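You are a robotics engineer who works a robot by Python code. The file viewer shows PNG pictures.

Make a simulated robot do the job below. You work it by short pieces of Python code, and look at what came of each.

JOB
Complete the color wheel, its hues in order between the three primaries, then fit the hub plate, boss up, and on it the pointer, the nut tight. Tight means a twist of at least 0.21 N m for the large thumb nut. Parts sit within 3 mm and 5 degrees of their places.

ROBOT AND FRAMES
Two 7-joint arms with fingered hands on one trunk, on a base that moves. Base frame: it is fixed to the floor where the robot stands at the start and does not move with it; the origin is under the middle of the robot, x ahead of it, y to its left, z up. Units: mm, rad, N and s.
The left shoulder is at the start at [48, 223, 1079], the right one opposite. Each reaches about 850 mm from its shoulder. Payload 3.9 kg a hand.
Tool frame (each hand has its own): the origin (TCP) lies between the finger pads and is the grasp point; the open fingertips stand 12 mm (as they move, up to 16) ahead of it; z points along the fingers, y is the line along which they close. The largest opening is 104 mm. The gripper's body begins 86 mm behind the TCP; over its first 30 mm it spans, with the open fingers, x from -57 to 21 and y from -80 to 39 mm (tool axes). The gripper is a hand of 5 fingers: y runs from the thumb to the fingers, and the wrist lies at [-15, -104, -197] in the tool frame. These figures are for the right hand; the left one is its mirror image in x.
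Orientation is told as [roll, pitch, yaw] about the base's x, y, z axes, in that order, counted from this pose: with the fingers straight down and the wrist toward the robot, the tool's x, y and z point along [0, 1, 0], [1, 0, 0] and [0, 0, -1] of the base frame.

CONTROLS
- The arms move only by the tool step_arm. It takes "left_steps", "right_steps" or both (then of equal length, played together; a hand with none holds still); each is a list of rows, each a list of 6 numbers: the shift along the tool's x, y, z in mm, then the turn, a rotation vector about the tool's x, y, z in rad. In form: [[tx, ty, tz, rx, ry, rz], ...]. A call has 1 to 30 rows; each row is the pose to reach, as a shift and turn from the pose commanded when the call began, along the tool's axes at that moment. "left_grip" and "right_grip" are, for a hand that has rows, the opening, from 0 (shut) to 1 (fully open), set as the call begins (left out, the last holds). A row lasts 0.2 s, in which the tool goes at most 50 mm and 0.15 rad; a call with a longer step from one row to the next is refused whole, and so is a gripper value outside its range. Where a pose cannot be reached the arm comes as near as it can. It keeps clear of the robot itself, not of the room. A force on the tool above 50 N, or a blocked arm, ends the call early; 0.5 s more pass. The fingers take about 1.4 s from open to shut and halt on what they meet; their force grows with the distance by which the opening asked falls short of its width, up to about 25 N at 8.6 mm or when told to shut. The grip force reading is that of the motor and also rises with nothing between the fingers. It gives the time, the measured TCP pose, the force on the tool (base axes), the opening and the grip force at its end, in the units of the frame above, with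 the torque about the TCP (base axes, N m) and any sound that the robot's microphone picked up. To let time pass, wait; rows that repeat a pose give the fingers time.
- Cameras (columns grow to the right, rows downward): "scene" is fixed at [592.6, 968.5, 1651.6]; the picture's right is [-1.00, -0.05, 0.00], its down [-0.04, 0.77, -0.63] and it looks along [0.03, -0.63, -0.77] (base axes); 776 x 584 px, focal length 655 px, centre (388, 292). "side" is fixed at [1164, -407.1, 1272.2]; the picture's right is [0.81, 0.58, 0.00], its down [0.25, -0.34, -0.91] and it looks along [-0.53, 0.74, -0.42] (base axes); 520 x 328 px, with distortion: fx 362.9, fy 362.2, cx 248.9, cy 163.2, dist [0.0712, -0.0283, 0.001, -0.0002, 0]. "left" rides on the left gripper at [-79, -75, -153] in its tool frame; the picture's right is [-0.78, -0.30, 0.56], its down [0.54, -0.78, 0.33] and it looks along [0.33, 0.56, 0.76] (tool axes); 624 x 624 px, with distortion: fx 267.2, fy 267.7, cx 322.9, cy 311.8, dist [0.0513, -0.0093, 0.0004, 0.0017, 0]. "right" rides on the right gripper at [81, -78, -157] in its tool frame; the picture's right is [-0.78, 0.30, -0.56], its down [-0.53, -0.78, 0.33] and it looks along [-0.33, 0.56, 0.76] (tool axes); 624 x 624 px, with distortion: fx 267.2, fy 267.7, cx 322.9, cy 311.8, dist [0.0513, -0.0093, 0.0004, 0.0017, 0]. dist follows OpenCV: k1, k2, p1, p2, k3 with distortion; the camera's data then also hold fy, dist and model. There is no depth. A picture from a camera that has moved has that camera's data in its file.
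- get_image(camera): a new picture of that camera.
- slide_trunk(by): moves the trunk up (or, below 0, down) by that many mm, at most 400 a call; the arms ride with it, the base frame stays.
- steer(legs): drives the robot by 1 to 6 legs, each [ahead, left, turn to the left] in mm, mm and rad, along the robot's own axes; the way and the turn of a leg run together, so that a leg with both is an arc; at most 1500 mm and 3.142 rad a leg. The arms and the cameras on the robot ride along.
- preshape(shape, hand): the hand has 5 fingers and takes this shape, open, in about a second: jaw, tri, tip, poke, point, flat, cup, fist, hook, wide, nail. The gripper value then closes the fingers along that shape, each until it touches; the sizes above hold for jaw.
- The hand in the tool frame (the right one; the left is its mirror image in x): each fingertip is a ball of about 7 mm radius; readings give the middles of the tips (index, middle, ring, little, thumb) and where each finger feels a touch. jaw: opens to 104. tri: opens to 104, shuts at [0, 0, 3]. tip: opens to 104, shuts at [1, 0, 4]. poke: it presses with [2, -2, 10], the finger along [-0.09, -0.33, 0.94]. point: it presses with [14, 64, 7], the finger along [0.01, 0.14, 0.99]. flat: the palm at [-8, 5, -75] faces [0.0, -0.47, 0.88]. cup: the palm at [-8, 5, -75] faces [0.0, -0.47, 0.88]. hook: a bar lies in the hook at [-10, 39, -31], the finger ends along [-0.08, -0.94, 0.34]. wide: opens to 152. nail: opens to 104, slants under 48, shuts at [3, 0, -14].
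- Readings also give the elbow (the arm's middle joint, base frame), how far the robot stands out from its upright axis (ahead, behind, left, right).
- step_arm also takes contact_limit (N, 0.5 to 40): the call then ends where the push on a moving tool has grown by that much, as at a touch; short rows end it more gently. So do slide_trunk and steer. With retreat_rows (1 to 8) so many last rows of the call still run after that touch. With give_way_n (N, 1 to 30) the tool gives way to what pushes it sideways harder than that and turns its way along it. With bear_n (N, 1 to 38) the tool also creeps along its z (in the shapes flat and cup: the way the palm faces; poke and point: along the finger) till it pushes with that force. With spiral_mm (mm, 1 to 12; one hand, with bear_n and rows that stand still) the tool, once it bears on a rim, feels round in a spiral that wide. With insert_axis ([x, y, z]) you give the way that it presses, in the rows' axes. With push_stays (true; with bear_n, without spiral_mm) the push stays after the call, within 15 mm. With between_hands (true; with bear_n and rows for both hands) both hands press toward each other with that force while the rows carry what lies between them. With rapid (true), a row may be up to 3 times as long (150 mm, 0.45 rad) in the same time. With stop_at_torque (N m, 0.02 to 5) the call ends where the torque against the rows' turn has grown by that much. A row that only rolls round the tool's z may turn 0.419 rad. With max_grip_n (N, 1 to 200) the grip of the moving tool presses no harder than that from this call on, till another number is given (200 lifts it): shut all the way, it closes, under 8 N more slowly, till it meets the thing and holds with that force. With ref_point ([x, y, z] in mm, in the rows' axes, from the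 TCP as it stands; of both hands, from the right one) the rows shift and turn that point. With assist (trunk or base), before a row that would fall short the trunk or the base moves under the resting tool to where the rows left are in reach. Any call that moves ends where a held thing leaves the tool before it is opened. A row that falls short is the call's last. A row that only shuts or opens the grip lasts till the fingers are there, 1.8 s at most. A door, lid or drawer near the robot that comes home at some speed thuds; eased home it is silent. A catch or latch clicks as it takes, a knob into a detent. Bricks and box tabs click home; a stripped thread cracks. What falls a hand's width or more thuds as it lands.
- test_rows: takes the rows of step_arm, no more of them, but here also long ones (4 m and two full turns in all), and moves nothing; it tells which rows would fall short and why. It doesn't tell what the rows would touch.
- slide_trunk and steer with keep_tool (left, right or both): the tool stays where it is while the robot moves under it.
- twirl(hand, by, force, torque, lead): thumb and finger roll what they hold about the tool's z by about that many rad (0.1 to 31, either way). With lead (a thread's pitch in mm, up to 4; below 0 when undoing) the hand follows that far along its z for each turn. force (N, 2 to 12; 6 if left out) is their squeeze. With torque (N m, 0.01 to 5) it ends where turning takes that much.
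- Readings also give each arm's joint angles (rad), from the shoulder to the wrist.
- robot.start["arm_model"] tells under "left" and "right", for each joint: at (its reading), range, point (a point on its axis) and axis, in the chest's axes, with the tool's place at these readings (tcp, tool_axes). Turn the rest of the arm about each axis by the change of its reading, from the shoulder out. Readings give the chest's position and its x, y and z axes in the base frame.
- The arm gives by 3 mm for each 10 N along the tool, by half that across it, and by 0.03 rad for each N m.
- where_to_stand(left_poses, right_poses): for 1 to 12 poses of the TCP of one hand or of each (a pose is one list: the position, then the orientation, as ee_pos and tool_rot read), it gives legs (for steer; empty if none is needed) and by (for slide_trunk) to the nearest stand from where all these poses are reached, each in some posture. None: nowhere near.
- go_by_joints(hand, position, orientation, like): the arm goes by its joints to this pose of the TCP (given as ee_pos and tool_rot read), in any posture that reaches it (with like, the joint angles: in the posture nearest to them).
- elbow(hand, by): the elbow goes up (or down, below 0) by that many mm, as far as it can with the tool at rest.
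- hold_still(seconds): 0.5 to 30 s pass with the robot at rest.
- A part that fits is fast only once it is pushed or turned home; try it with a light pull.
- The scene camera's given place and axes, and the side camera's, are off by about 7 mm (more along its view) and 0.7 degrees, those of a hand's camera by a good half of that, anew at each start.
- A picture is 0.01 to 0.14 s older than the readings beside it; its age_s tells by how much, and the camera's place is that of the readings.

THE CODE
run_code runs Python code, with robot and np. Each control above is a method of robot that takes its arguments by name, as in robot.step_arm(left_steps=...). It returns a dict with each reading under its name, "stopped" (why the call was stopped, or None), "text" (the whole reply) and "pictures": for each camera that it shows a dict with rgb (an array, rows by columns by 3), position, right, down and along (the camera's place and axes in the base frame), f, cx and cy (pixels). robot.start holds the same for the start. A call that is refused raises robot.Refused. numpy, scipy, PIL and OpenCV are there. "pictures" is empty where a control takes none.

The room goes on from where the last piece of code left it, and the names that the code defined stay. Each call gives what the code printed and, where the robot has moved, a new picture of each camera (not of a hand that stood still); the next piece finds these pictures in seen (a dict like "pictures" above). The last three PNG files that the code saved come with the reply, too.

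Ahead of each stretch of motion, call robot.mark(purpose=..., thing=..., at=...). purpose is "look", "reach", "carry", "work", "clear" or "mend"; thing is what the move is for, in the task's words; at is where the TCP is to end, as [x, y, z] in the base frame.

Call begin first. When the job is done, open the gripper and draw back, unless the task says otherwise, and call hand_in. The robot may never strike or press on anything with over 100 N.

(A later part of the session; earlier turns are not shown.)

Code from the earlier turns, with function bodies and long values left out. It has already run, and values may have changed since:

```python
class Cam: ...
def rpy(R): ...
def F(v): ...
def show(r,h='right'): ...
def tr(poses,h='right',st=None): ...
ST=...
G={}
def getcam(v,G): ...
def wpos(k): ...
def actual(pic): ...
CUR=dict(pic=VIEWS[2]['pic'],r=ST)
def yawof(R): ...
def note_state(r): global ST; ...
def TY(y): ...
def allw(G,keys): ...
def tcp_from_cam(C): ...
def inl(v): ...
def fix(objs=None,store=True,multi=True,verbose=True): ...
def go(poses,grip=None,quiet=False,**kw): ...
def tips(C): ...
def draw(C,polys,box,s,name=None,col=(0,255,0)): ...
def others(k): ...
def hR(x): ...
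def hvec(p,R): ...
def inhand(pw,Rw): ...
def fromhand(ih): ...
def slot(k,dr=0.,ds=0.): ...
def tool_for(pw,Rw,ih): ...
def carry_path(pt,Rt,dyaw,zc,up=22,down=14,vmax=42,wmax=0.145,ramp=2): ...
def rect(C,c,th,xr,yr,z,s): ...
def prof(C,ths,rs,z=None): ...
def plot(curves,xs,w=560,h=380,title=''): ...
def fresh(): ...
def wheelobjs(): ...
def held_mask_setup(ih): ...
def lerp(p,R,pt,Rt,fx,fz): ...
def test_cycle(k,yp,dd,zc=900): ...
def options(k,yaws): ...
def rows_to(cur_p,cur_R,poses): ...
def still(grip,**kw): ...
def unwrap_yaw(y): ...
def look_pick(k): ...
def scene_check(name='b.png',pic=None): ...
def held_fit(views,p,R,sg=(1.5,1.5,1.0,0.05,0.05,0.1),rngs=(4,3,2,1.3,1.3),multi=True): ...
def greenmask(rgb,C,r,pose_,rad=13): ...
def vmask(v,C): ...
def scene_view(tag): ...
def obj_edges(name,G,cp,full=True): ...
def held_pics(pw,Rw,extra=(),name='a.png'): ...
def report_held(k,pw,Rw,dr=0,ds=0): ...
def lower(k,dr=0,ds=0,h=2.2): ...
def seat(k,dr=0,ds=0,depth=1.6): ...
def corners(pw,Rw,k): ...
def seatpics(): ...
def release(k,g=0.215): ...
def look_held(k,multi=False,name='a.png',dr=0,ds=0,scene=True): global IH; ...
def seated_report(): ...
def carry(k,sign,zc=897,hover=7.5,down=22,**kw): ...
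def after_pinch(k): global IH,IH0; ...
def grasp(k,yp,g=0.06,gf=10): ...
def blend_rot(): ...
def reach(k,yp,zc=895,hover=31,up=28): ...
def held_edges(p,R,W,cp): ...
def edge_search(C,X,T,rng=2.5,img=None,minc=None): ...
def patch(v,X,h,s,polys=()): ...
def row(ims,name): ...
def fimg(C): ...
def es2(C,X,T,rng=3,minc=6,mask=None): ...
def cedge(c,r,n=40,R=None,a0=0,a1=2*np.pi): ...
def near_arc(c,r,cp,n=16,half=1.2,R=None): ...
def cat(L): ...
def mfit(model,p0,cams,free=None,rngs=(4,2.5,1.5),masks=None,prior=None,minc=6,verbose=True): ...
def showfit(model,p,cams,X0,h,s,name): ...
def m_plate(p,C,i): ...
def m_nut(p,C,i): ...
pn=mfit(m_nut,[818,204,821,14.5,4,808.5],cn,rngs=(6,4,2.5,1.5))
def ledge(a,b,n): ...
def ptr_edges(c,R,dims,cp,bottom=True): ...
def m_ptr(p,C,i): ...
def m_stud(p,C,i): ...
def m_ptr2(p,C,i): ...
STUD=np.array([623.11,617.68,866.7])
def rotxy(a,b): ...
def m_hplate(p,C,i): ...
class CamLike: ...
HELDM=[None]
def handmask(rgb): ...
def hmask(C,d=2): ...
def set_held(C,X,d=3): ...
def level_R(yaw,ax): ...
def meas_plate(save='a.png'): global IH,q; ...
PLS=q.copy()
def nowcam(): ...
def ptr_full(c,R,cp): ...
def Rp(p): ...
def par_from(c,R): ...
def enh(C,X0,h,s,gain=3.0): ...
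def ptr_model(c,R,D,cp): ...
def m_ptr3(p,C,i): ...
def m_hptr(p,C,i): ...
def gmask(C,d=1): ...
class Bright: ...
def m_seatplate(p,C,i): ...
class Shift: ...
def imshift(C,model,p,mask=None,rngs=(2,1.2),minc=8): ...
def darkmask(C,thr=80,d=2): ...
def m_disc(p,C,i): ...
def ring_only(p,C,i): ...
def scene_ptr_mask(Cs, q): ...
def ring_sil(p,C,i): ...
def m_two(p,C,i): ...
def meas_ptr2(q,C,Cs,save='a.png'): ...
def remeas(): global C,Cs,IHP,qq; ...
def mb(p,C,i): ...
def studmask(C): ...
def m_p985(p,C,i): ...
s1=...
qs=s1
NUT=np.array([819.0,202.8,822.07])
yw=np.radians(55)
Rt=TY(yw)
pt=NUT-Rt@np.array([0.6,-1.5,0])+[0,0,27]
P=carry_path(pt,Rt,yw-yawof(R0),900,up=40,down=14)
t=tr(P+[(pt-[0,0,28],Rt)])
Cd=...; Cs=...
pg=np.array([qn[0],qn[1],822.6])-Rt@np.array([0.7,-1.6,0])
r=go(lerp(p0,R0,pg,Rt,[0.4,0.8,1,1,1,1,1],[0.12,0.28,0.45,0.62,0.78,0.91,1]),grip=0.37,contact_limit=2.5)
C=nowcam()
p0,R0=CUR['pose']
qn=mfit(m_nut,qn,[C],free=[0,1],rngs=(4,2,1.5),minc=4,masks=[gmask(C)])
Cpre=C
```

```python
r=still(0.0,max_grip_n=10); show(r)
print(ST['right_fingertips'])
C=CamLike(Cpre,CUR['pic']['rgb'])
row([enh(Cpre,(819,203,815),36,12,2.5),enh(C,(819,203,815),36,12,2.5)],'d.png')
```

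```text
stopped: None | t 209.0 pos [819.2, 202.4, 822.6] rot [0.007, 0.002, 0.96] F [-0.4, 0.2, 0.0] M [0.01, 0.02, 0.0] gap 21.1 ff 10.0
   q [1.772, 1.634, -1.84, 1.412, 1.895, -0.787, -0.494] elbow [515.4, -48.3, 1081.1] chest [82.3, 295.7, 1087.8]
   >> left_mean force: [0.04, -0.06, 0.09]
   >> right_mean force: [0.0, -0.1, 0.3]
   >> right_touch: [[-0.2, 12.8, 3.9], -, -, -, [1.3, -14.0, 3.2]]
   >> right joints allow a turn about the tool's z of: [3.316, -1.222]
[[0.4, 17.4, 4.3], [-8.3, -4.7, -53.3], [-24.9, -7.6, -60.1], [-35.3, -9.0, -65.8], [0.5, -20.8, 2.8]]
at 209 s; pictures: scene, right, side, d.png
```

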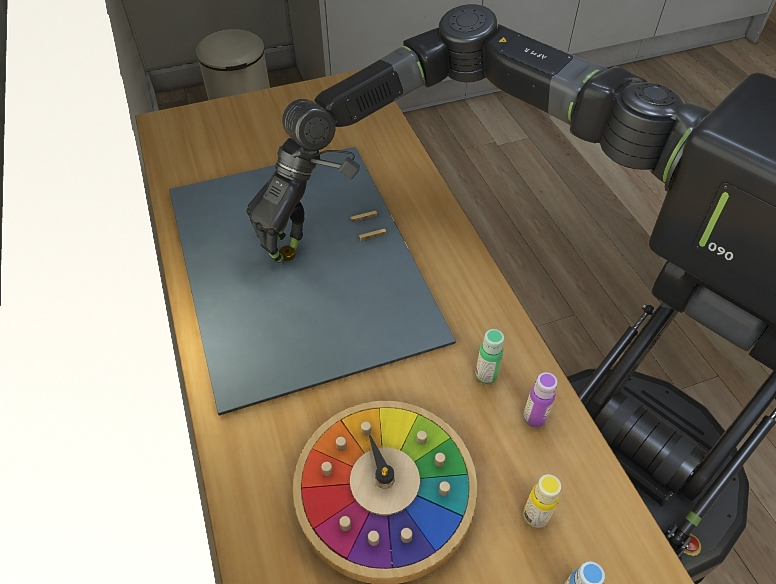

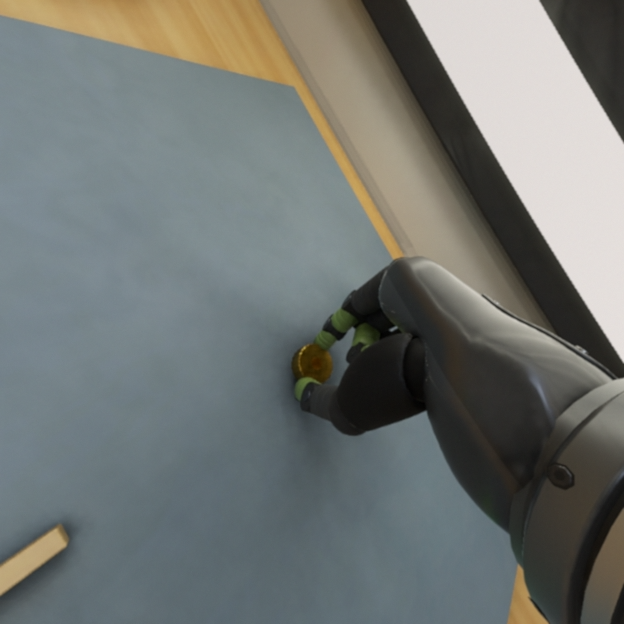

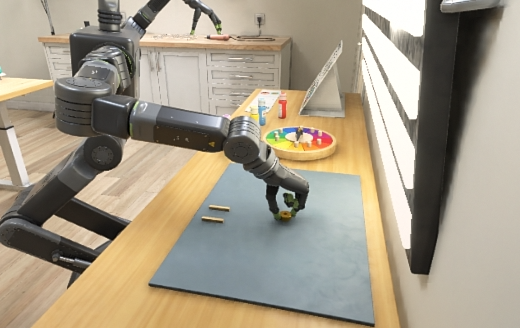

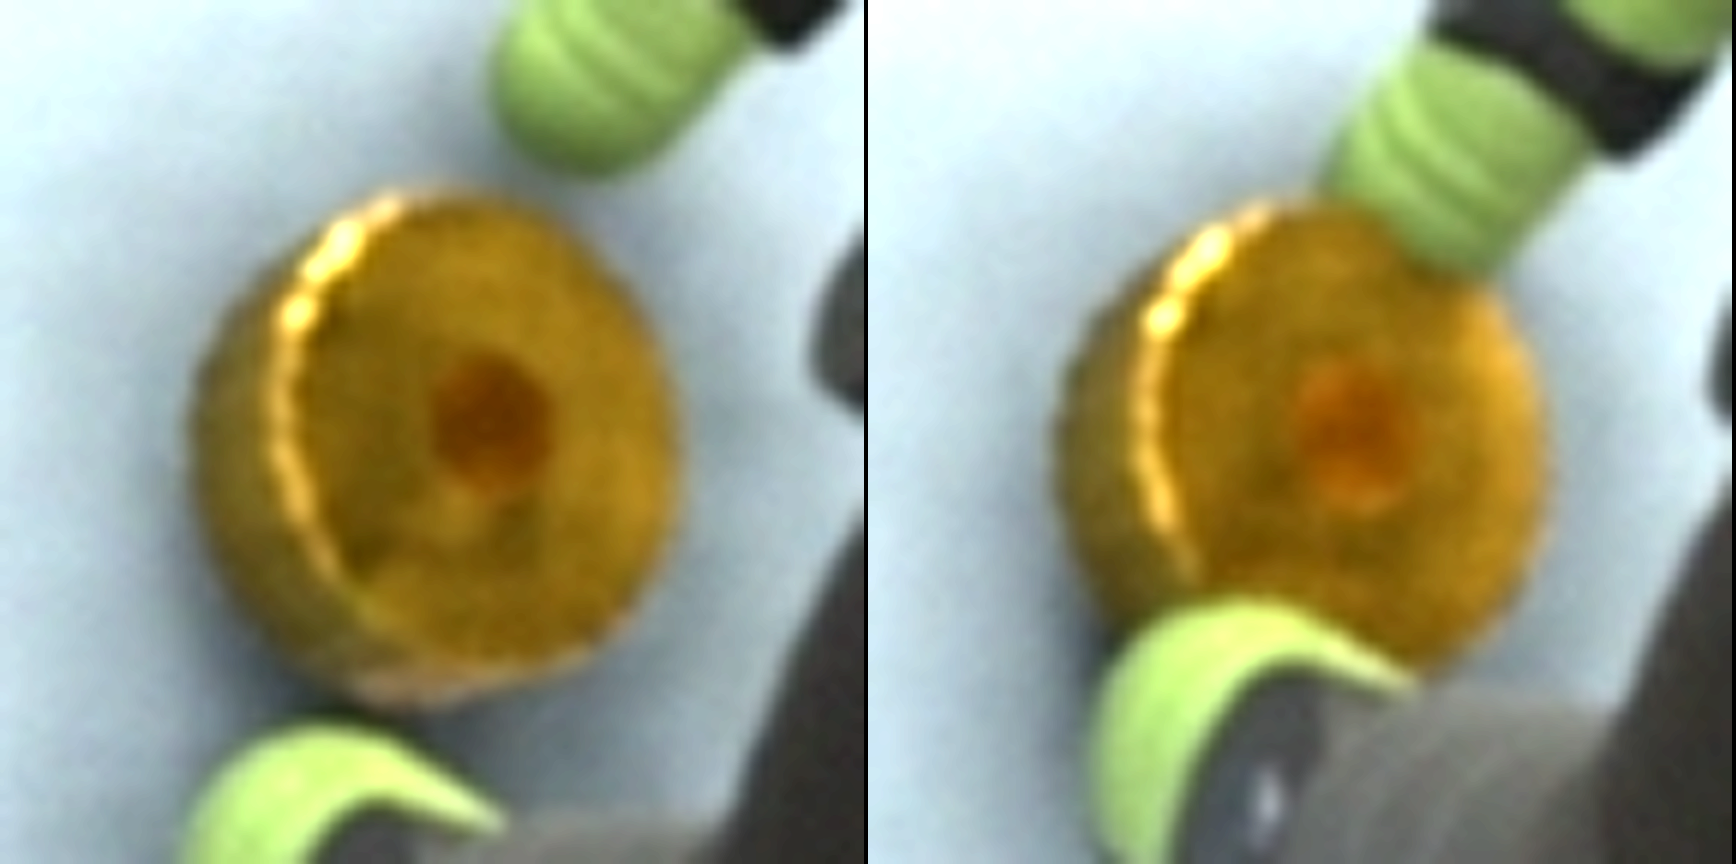

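```python
def nut_model(c,R,D,cp):
    Rn,Rt_,rh,h=D     # origin: centre of the top face
    d=R.T@(cp-c); az=np.arctan2(d[1],d[0]); a=R[:,2]
    n=np.array([-np.sin(az),np.cos(az),0]); n=R@n
    return cat([cedge(c-0.3*a,Rt_,30,R,az+np.pi-1.45,az+np.pi+1.45),cedge(c-h*a,Rn,24,R,az-1.45,az+1.45),cedge(c,rh,20,R),
        ledge(c+n*Rn-2*a,c+n*Rn-(h-1)*a,5),ledge(c-n*Rn-2*a,c-n*Rn-(h-1)*a,5)])
def m_nutD(p,C,i):
    dx,dy=(p[7+2*(i-1):9+2*(i-1)] if i>0 else (0,0))
    return nut_model(np.array([p[0]+dx,p[1]+dy,p[2]]),np.eye(3),p[3:7],C.pos)
pD=mfit(m_nutD,[817.4,202.65,822.0,13.8,13.6,4.05,12],[Cpre],free=[0,1,3,4,5,6],rngs=(2,1.5,1),minc=2.5,masks=[gmask(Cpre)])
ND=pD[3:7].copy()
def m_hnut(p,C,i): return nut_model(np.array(p[:3]),rotxy(p[3],p[4]),ND,C.pos)
qn=mfit(m_hnut,np.r_[pD[:3],0,0],[C],rngs=(2,1.5,1),minc=2.5,masks=[gmask(C)],prior=[3,3,0.6,0.05,0.05])
p0,R0=CUR['pose']
IHN=(R0.T@(qn[:3]-p0),R0.T@rotxy(qn[3],qn[4])[:,2]); print(IHN,np.degrees(qn[3:]))
row(showfit(m_nutD,pD,[Bright(Cpre,2.3)],pD[:3],30,14,None)+showfit(m_hnut,qn,[Bright(C,2.3)],pD[:3],30,14,None),'a.png')
set_held(C,m_hnut(qn,C,0)[0],2)
yw=np.radians(55); Rt=level_R(yw,IHN[1])
pt=STUD+[0,0,12.5+8]-Rt@IHN[0]
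P=carry_path(pt,Rt,yw-yawof(R0),906,up=20,down=12,vmax=40)
for p,R in P: print(np.round(p,0),round(np.degrees(yawof(R))),round(np.linalg.norm(p[:2]-STUD[:2])))
t=tr(P); print(t)
print(tr(P[-1:]+[(pt-[0,0,8],TY(np.radians(a))) for a in (55,30,5,-20,-35)]))
```

```text
fit [817.56 202.72 822.    13.31  13.42   4.11  12.78] n 78 inl 70 med 0.16
fit [817.22 201.81 821.79   0.05  -0.02] n 62 inl 57 med 0.22
(array([ 0.215, -1.115,  1.069]), array([-0.007, -0.057, -0.998])) [ 3.006 -1.156]
[817. 204. 838.] 55 457
[808. 223. 858.] 55 436
[795. 251. 878.] 55 405
[781. 282. 894.] 55 371
[766. 315. 901.] 55 335
[750. 348. 906.] 55 298
[734. 382. 906.] 55 261
[719. 415. 906.] 55 224
[703. 449. 906.] 55 187
[687. 483. 906.] 55 149
[672. 516. 904.] 55 112
[656. 550. 902.] 55 75
[640. 584. 901.] 55 38
[628. 611. 899.] 55 8
[624. 619. 888.] 55 1
every row is in reach
every row is in reach
at 209 s; pictures: scene, side, a.png
```

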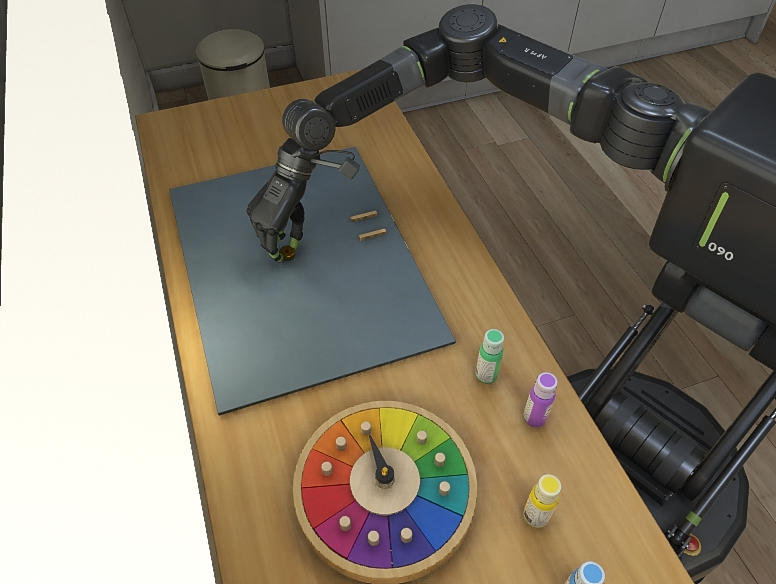

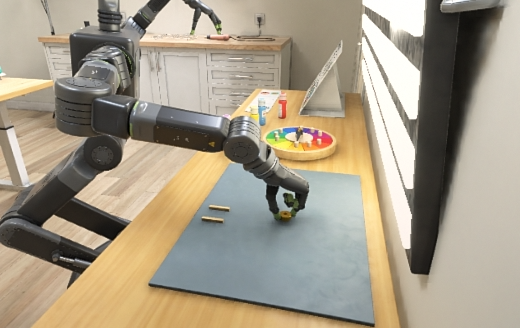

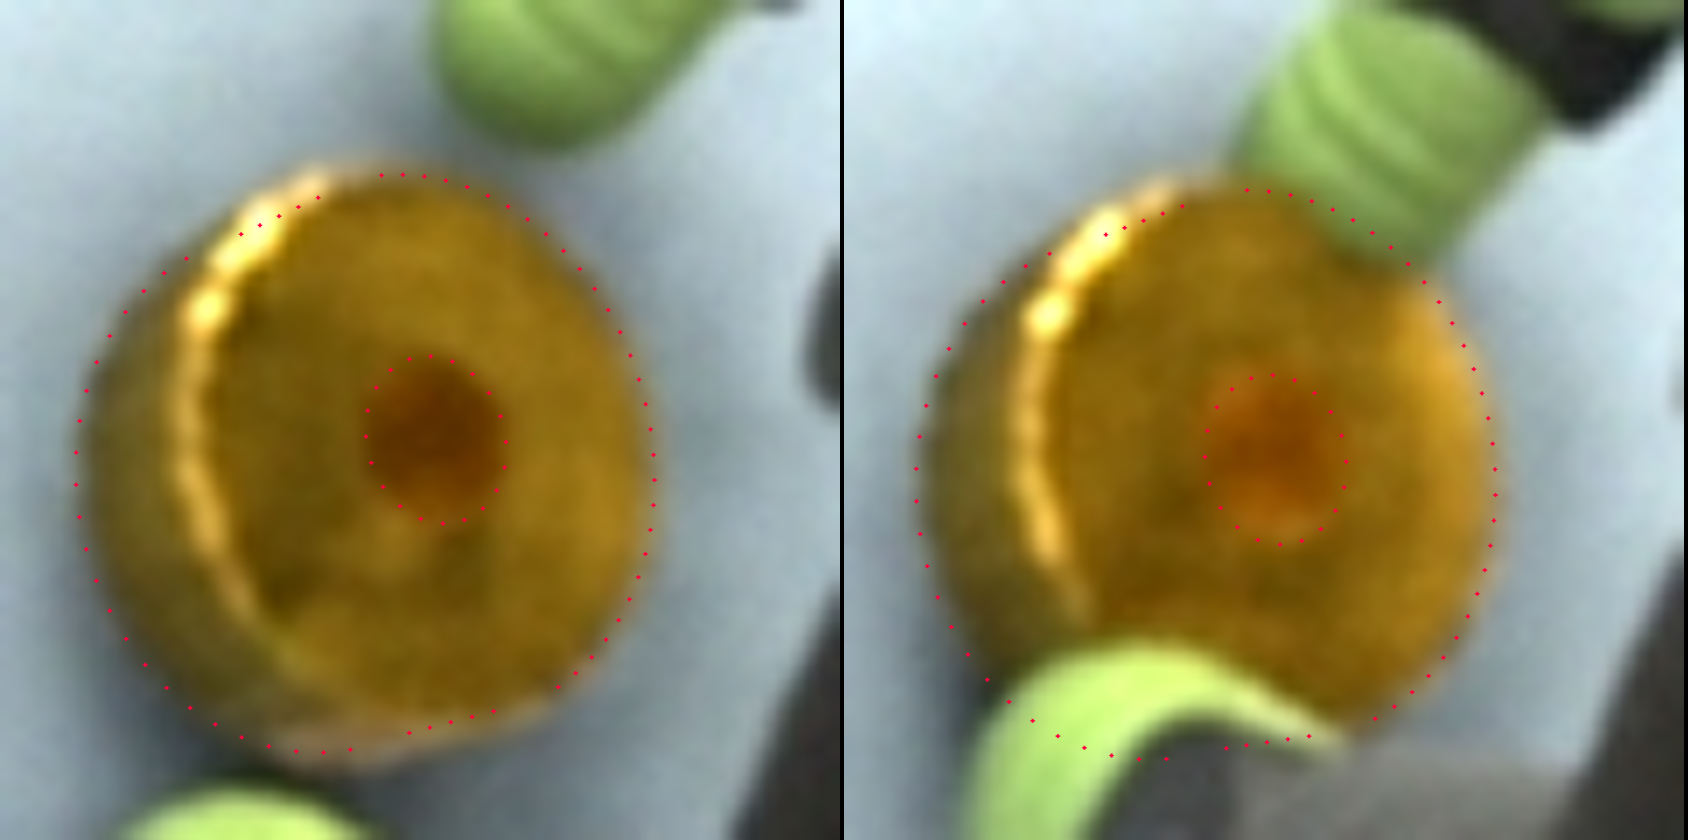

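```python
qn=mfit(m_hnut,np.r_[pD[:3],0,0],[C],free=[0,1],rngs=(2,1.5,1),minc=2.5,masks=[gmask(C)])
p0,R0=CUR['pose']
IHN=(R0.T@(qn[:3]-p0),R0.T@np.array([0,0,1.])); print(IHN)
Cgrip=C
Rt=level_R(yw,IHN[1])
pt=STUD+[0,0,12.5+8]-Rt@IHN[0]
P=carry_path(pt,Rt,yw-yawof(R0),906,up=20,down=12,vmax=40)
robot.mark(purpose='carry',thing='thumb nut',at=F(pt))
r=go(P)
print(ST['right_fingertips'],ST.get('right_touch'))
def look_nut(save='a.png',fit=True):
    global C,Cs,qn
    fix(wheelobjs(),verbose=False); C=getcam(CUR['view'],G); p0,R0=CUR['pose']
    Cs=Cam(robot.get_image(camera='scene')['pictures']['scene'],G['cam_scene'])
    a=R0@IHN[1]; qn=np.r_[p0+R0@IHN[0],-a[1],a[0]]
    print('tcp',np.round(p0,2),np.round(rpy(R0),3),'by in-hand: bottom - stud',np.round(qn[:3]-12.5*a-STUD,2))
    if fit:
        qn=mfit(m_hnut,qn,[C],free=[0,1],rngs=(2,1.5,1),minc=3,masks=[gmask(C)])
        print('fit: bottom - stud',np.round(qn[:3]-12.5*a-STUD,2),'in hand',np.round(R0.T@(qn[:3]-p0),2))
    def mb(p,C,i): return cat([m_hnut(p,C,i),m_stud([STUD[0],STUD[1],866.7,3.85,857,857],C,0),m_seatplate(PLS,C,0)])
    row(showfit(mb,qn,[Bright(C,1.3),Bright(Cs,1.3)],qn[:3]-[0,0,14],42,11,None),save)
look_nut()
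```

```text
fit [817.24 202.16 822.     0.     0.  ] n 58 inl 47 med 0.22
(array([ 0.399, -0.819,  0.855]), array([ 0.006, -0.003, -1.   ]))
stopped: None | t 213.2 pos [623.6, 618.1, 886.0] rot [0.003, 0.001, 0.959] F [-0.5, 0.4, -1.0] M [-0.03, -0.04, -0.01] gap 21.3 ff 9.7
   q [1.868, 0.744, -1.813, 1.637, 1.183, -0.993, 0.93] elbow [597.4, 223.0, 1122.1] chest [82.6, 297.9, 1088.2]
   >> right_touch: [[-0.3, 12.8, 4.6], -, -, -, [1.1, -14.2, 3.1]]
   >> right joints allow a turn about the tool's z of: [2.269, -1.92]
[[0.4, 17.4, 4.3], [-8.3, -3.6, -59.6], [-24.8, -3.9, -65.9], [-37.9, -4.5, -69.9], [0.5, -20.8, 2.8]] [[-0.3, 12.8, 4.6], None, None, None, [1.1, -14.2, 3.1]]
tcp [624.73 618.08 885.02] [0.008 0.007 0.959] by in-hand: bottom - stud [ 0.76 -0.07  4.98]
fit [623.82 617.76 884.18  -0.     0.  ] n 61 inl 59 med 0.11
fit: bottom - stud [0.66 0.05 4.98] in hand [ 0.55 -0.77  0.86]
at 213 s; pictures: scene, right, side, a.png
```

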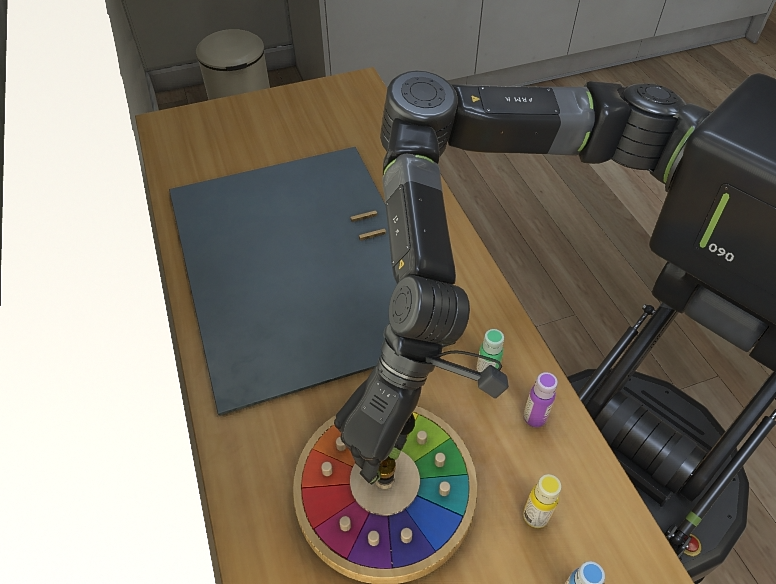

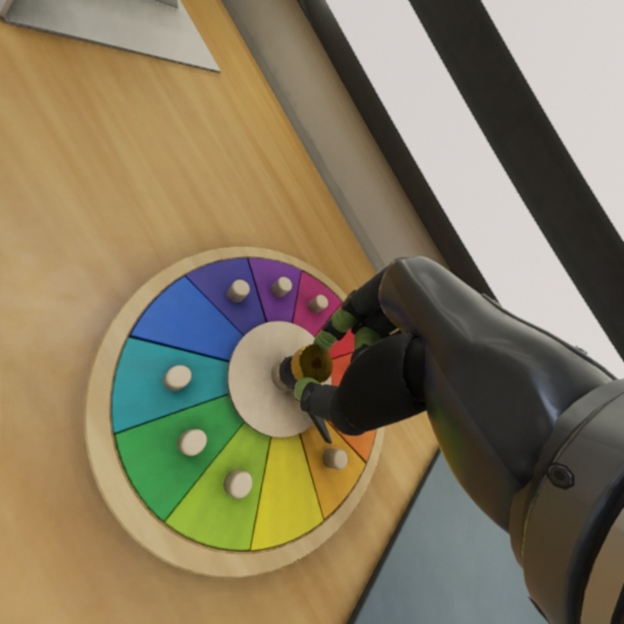

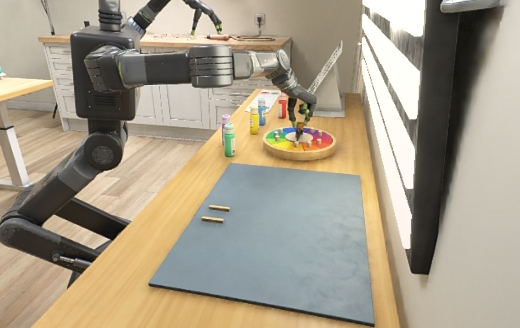

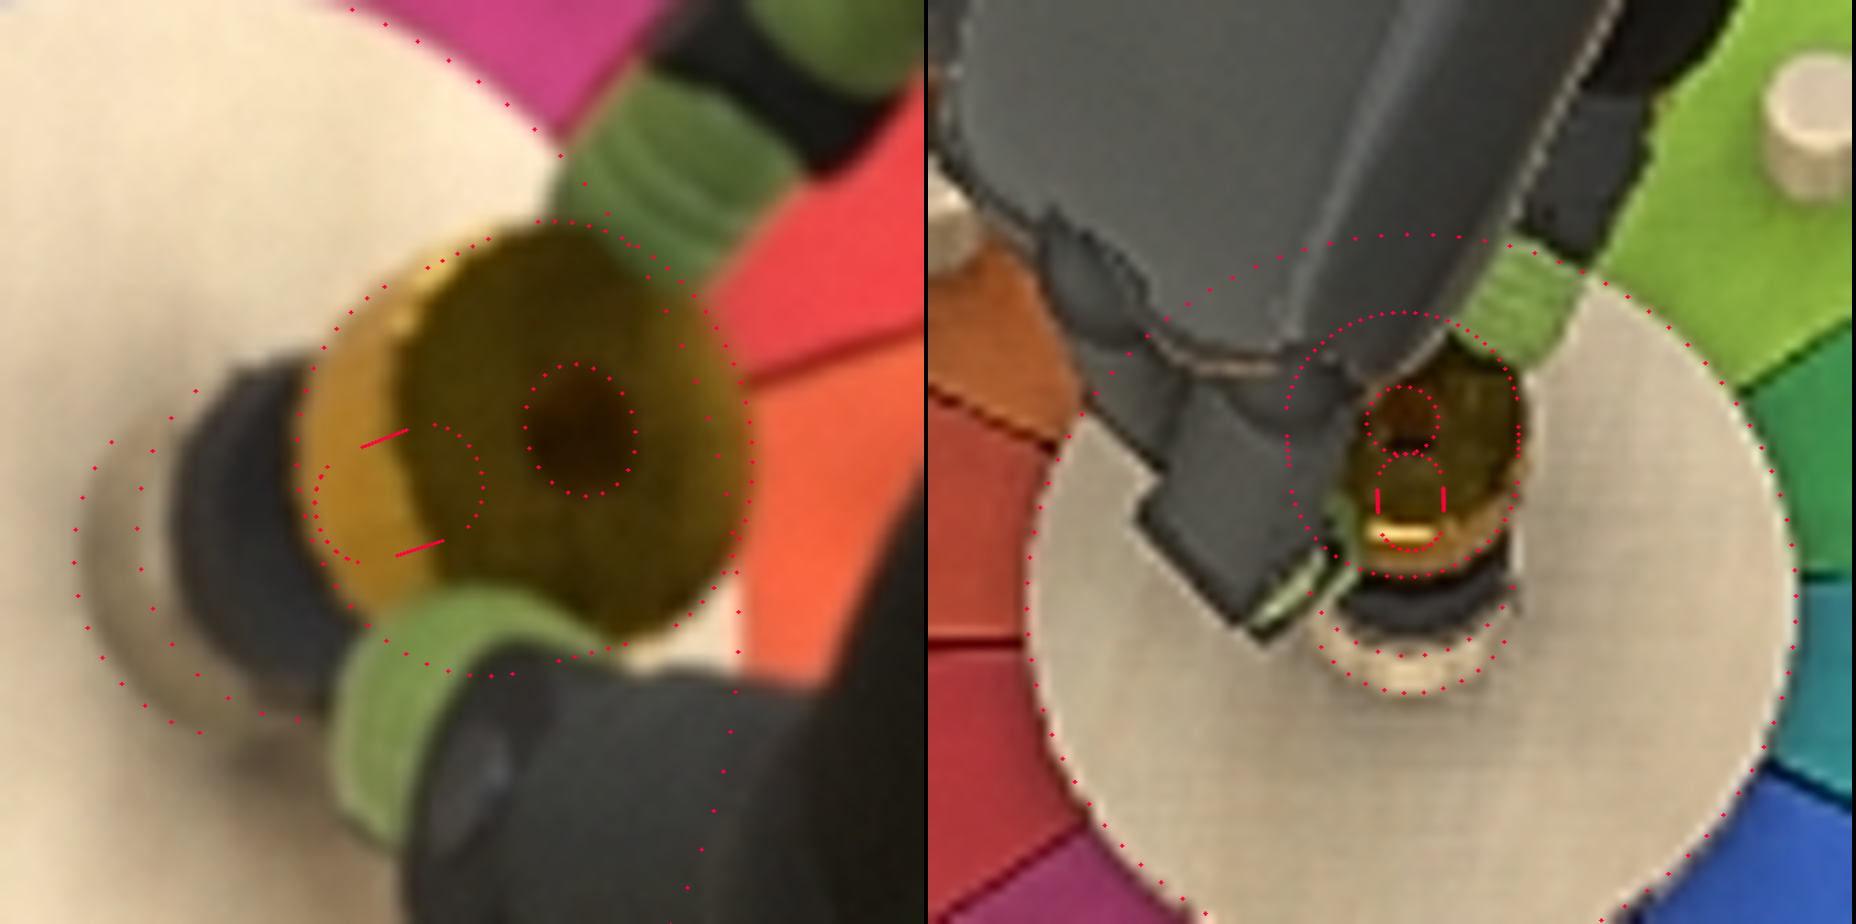

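```python
p0,R0=CUR['pose']
pa=p0-np.array([0.5,0.05,0])
robot.mark(purpose='carry',thing='thumb nut',at=F(pa-[0,0,6]))
r=go([(pa-[0,0,z],R0) for z in (2.5,4.2,5.7,7.2,8.7)],contact_limit=3)
look_nut()
```

```text
stopped: None | t 214.4 pos [624.0, 618.2, 876.6] rot [0.003, 0.001, 0.96] F [0.0, -0.1, 0.4] M [0.0, 0.01, 0.01] gap 20.3 ff 9.3
   q [1.85, 0.745, -1.817, 1.639, 1.166, -0.981, 0.941] elbow [599.1, 220.5, 1116.6] chest [82.4, 298.1, 1088.2]
   >> right_touch: [[0.2, 13.2, 4.4], -, -, -, [0.0, -13.2, 3.3]]
   >> right joints allow a turn about the tool's z of: [2.269, -1.92]
tcp [624.65 617.48 876.67] [0.009 0.007 0.96 ] by in-hand: bottom - stud [ 0.68 -0.65 -3.37]
fit [623.92 617.14 875.83  -0.     0.  ] n 64 inl 58 med 0.18
fit: bottom - stud [ 0.76 -0.55 -3.37] in hand [ 0.39 -0.69  0.85]
at 214 s; pictures: scene, right, side, a.png
```

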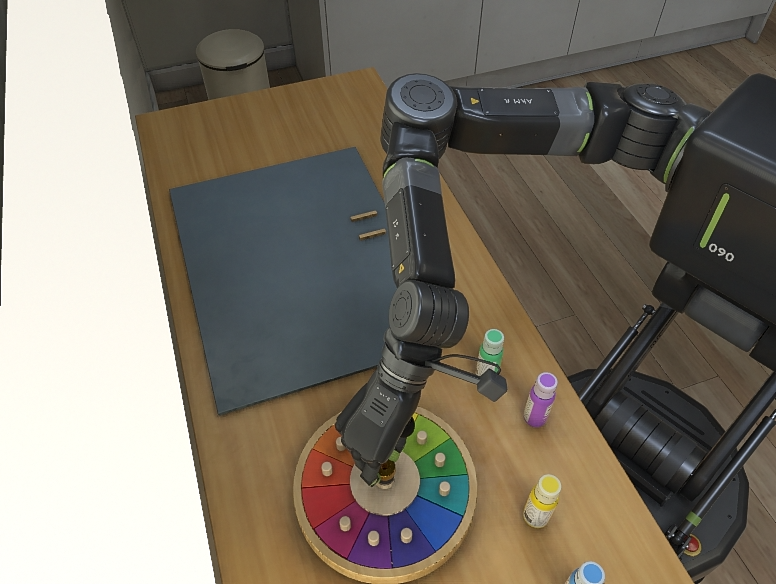

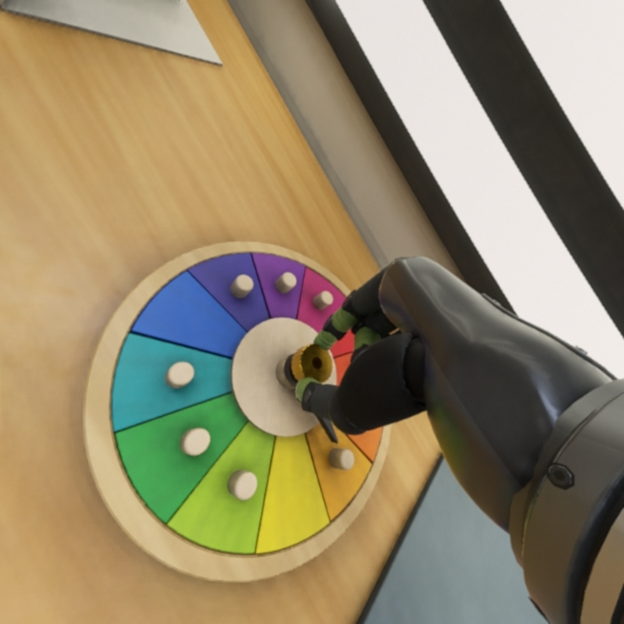

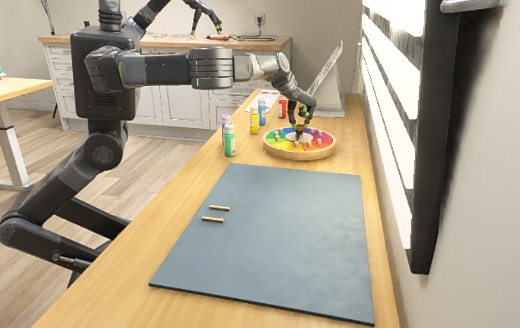

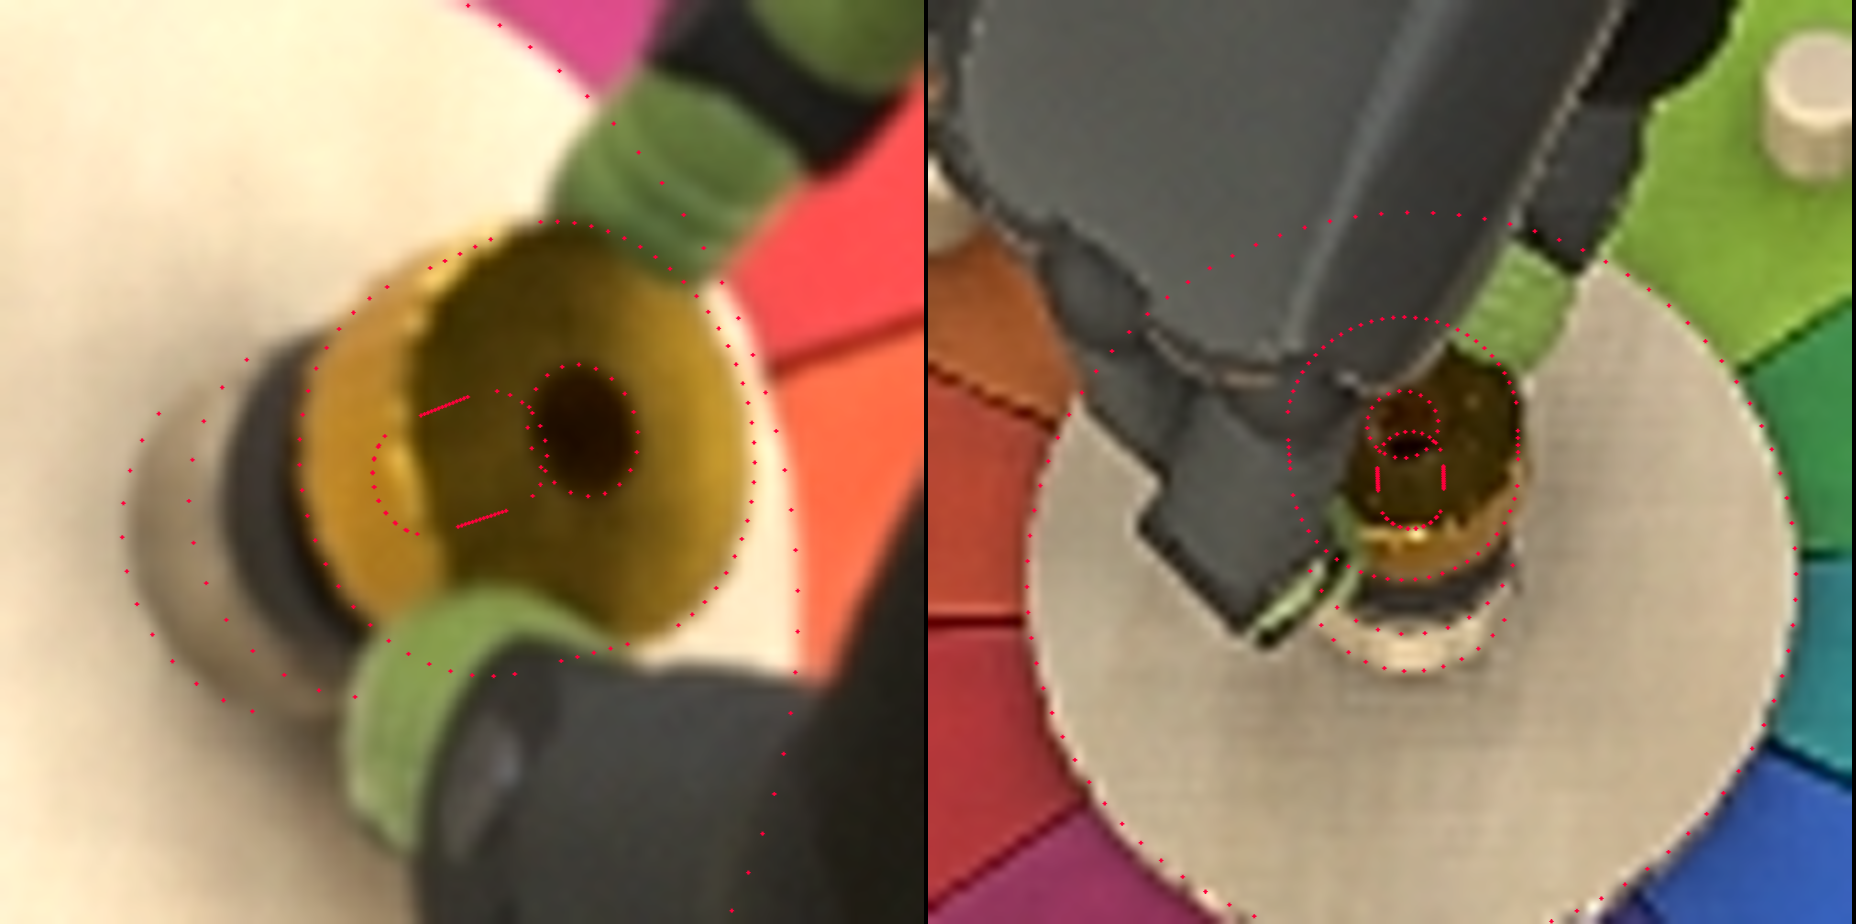

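```python
p0,R0=CUR['pose']
pa=p0-np.array([0.5,-0.4,0])
robot.mark(purpose='carry',thing='thumb nut',at=F(pa-[0,0,3]))
r=go([(pa-[0,0,z],R0) for z in (1.2,2.4,3.6,4.8,6)],contact_limit=3)
print(r['text'].split('pictures')[0][-700:])
look_nut()
```

```text
stopped: stopped in row 4 (right hand): the force on the tool changed by as much as was asked; the commanded pose now lies on the row's line, as far along as the tool got | t 215.8 pos [622.5, 618.6, 876.4] rot [0.004, 0.004, 0.959] F [0.4, -1.2, 0.5] M [0.0, 0.01, 0.0] gap 20.8 ff 9.8
   q [1.847, 0.74, -1.815, 1.637, 1.161, -0.981, 0.944] elbow [597.8, 223.4, 1116.7] chest [82.4, 297.8, 1088.2]
   >> right_touch: [[0.4, 13.1, 4.1], -, -, -, [-0.1, -13.4, 2.9]]
   >> right joints allow a turn about the tool's z of: [2.269, -1.92]
   >> stopped in row 4 (right hand): the force on the tool changed by as much as was asked; the commanded pose now lies on the row's line, as far along as the tool got
5.9], [-37.9, -4.5, -69.9], [-1.2, -19.4, 2.8]]
right_touch: [[0.4, 13.1, 4.1], -, -, -, [-0.1, -13.4, 2.9]]
right_joint angles: [1.847, 0.74, -1.815, 1.637, 1.161, -0.981, 0.944]
right_elbow: [597.8, 223.4, 1116.7]
right joints allow a turn about the tool's z of: [2.269, -1.92]
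trunk travel left (down, up): [-205.0, 187.0]
robot x, y, heading: [78.0, 291.8, 0.834]
stands out: [653.0, 413.0, 614.0, 503.0]
chest position: [82.4, 297.8, 1088.2]
chest axes: [[0.6669, 0.7343, -0.1262], [-0.7403, 0.6722, -0.001], [0.0841, 0.0941, 0.992]]
stopped in row 4 (right hand): the force on the tool changed by as much as was asked; the commanded pose now lies on the row's line, as far along as the tool got
tcp [623.84 618.13 875.  ] [0.008 0.006 0.96 ] by in-hand: bottom - stud [-0.11 -0.01 -5.04]
fit [623.72 617.65 874.16  -0.     0.  ] n 64 inl 60 med 0.13
fit: bottom - stud [ 0.57 -0.05 -5.04] in hand [-0.19 -0.46  0.85]
at 216 s; pictures: scene, side, a.png
```

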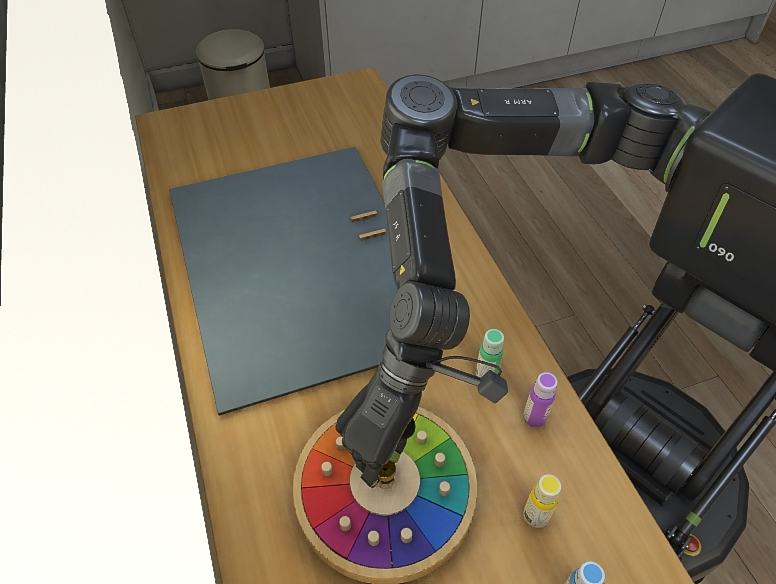

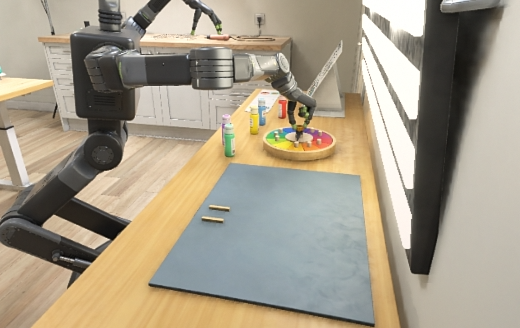

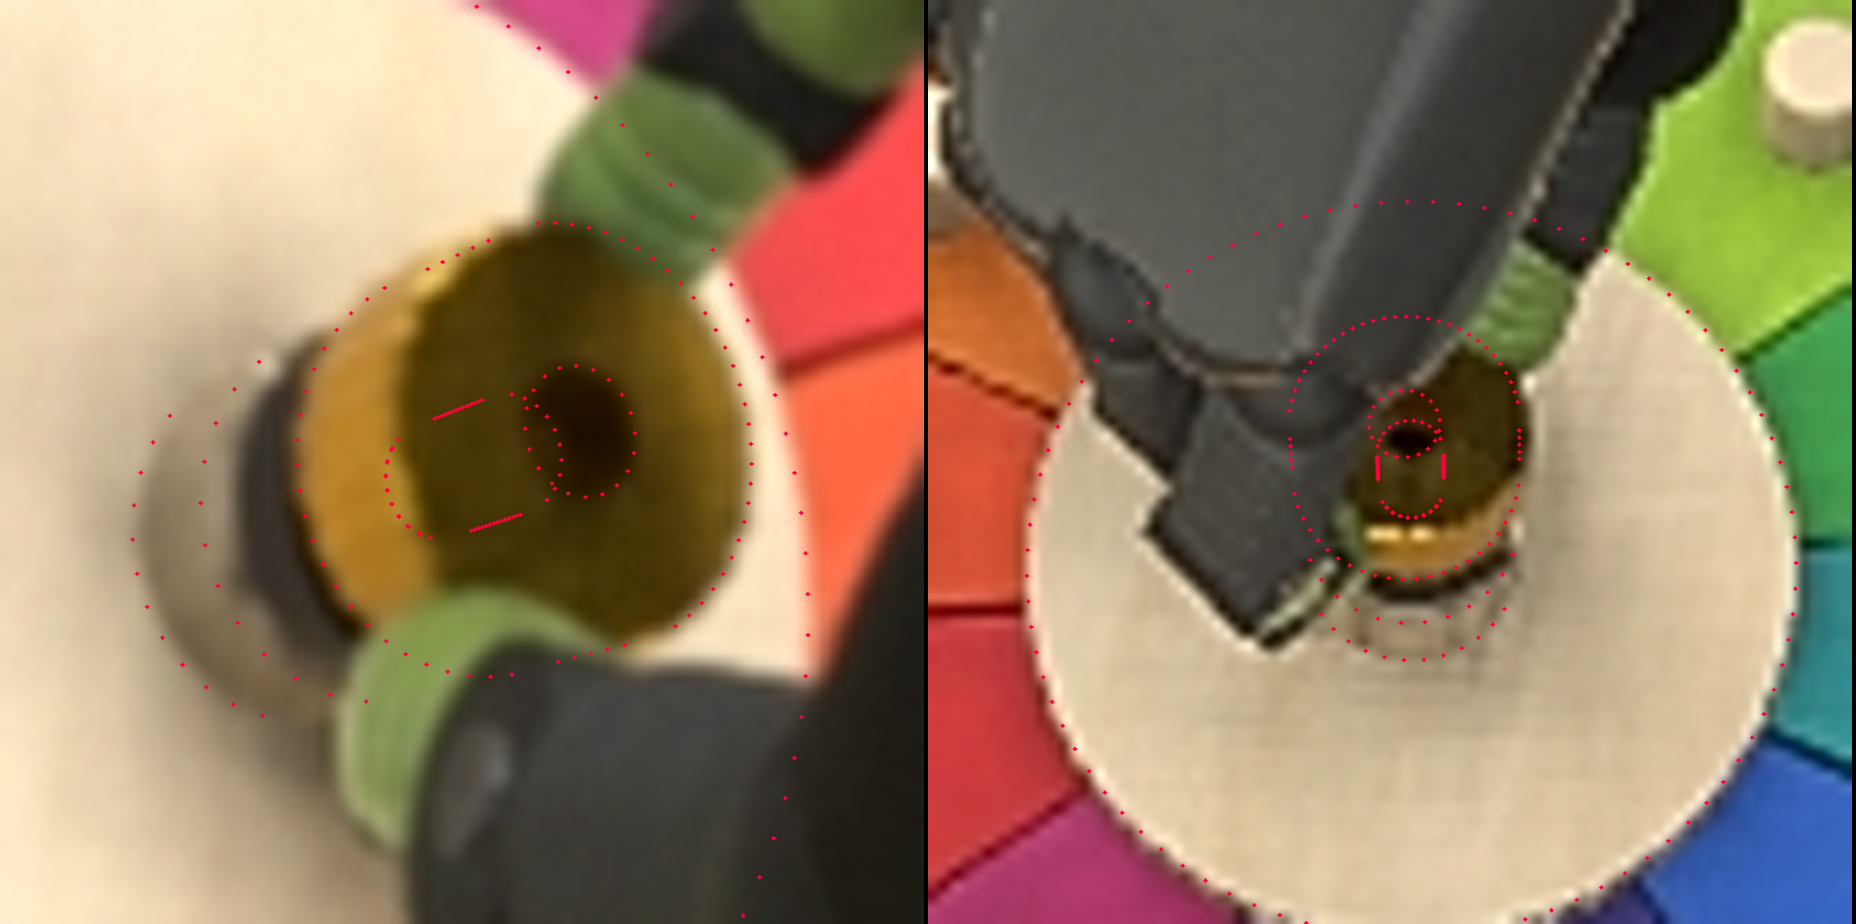

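```python
p0,R0=CUR['pose']; qn_before=qn.copy()
robot.mark(purpose='work',thing='thumb nut',at=F(p0-[0,0,1.5]))
r=robot.twirl(hand='right',by=6.28,force=6,torque=0.25,lead=1.25)
print(r['text'])
note_state(r)
look_nut(fit=False)
```

```text
time_s: 236.3
left_ee_pos: [-2.7, 872.1, 1114.6]
left_tool_rot: [-0.002, 0.002, 0.832]
left_force: [0.1, 0.0, -0.5]
left_moment: [0.0, 0.01, 0.01]
left_finger_gap: 103.5
left_finger_force: 0.2
left_shape: jaw
left_fingertips: [[-6.3, 57.7, 3.4], [11.2, 58.3, 4.0], [28.1, 59.8, 0.8], [42.9, 57.3, -18.8], [-0.1, -58.7, 2.1]]
left_joint angles: [0.49, 1.642, 0.386, 1.892, 1.67, -1.649, 0.349]
left_elbow: [-295.7, 700.8, 1121.8]
right_ee_pos: [624.5, 618.5, 874.0]
right_tool_rot: [0.003, 0.004, 0.96]
right_force: [0.5, 0.4, 0.3]
right_moment: [0.0, 0.0, 0.02]
right_finger_gap: 24.3
right_finger_force: 0.1
right_shape: tip
right_fingertips: [[6.9, 20.6, 3.7], [-8.0, -3.1, -50.3], [-25.4, -5.4, -59.3], [-37.4, -7.0, -64.8], [-6.8, -22.0, 4.1]]
right_joint angles: [1.845, 0.742, -1.815, 1.637, 1.159, -0.979, 0.944]
right_elbow: [600.5, 224.8, 1115.8]
trunk travel left (down, up): [-205.0, 187.0]
robot x, y, heading: [78.0, 291.9, 0.834]
stands out: [654.0, 413.0, 614.0, 503.0]
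chest position: [82.5, 298.0, 1088.2]
chest axes: [[0.6669, 0.7344, -0.1264], [-0.7404, 0.6722, -0.0011], [0.0842, 0.0943, 0.992]]
fingers rolled: 6.353
strokes: 10
tcp [623.71 618.35 873.87] [0.007 0.006 0.96 ] by in-hand: bottom - stud [-0.23  0.19 -6.17]
at 236 s; pictures: scene, right, side, a.png
```

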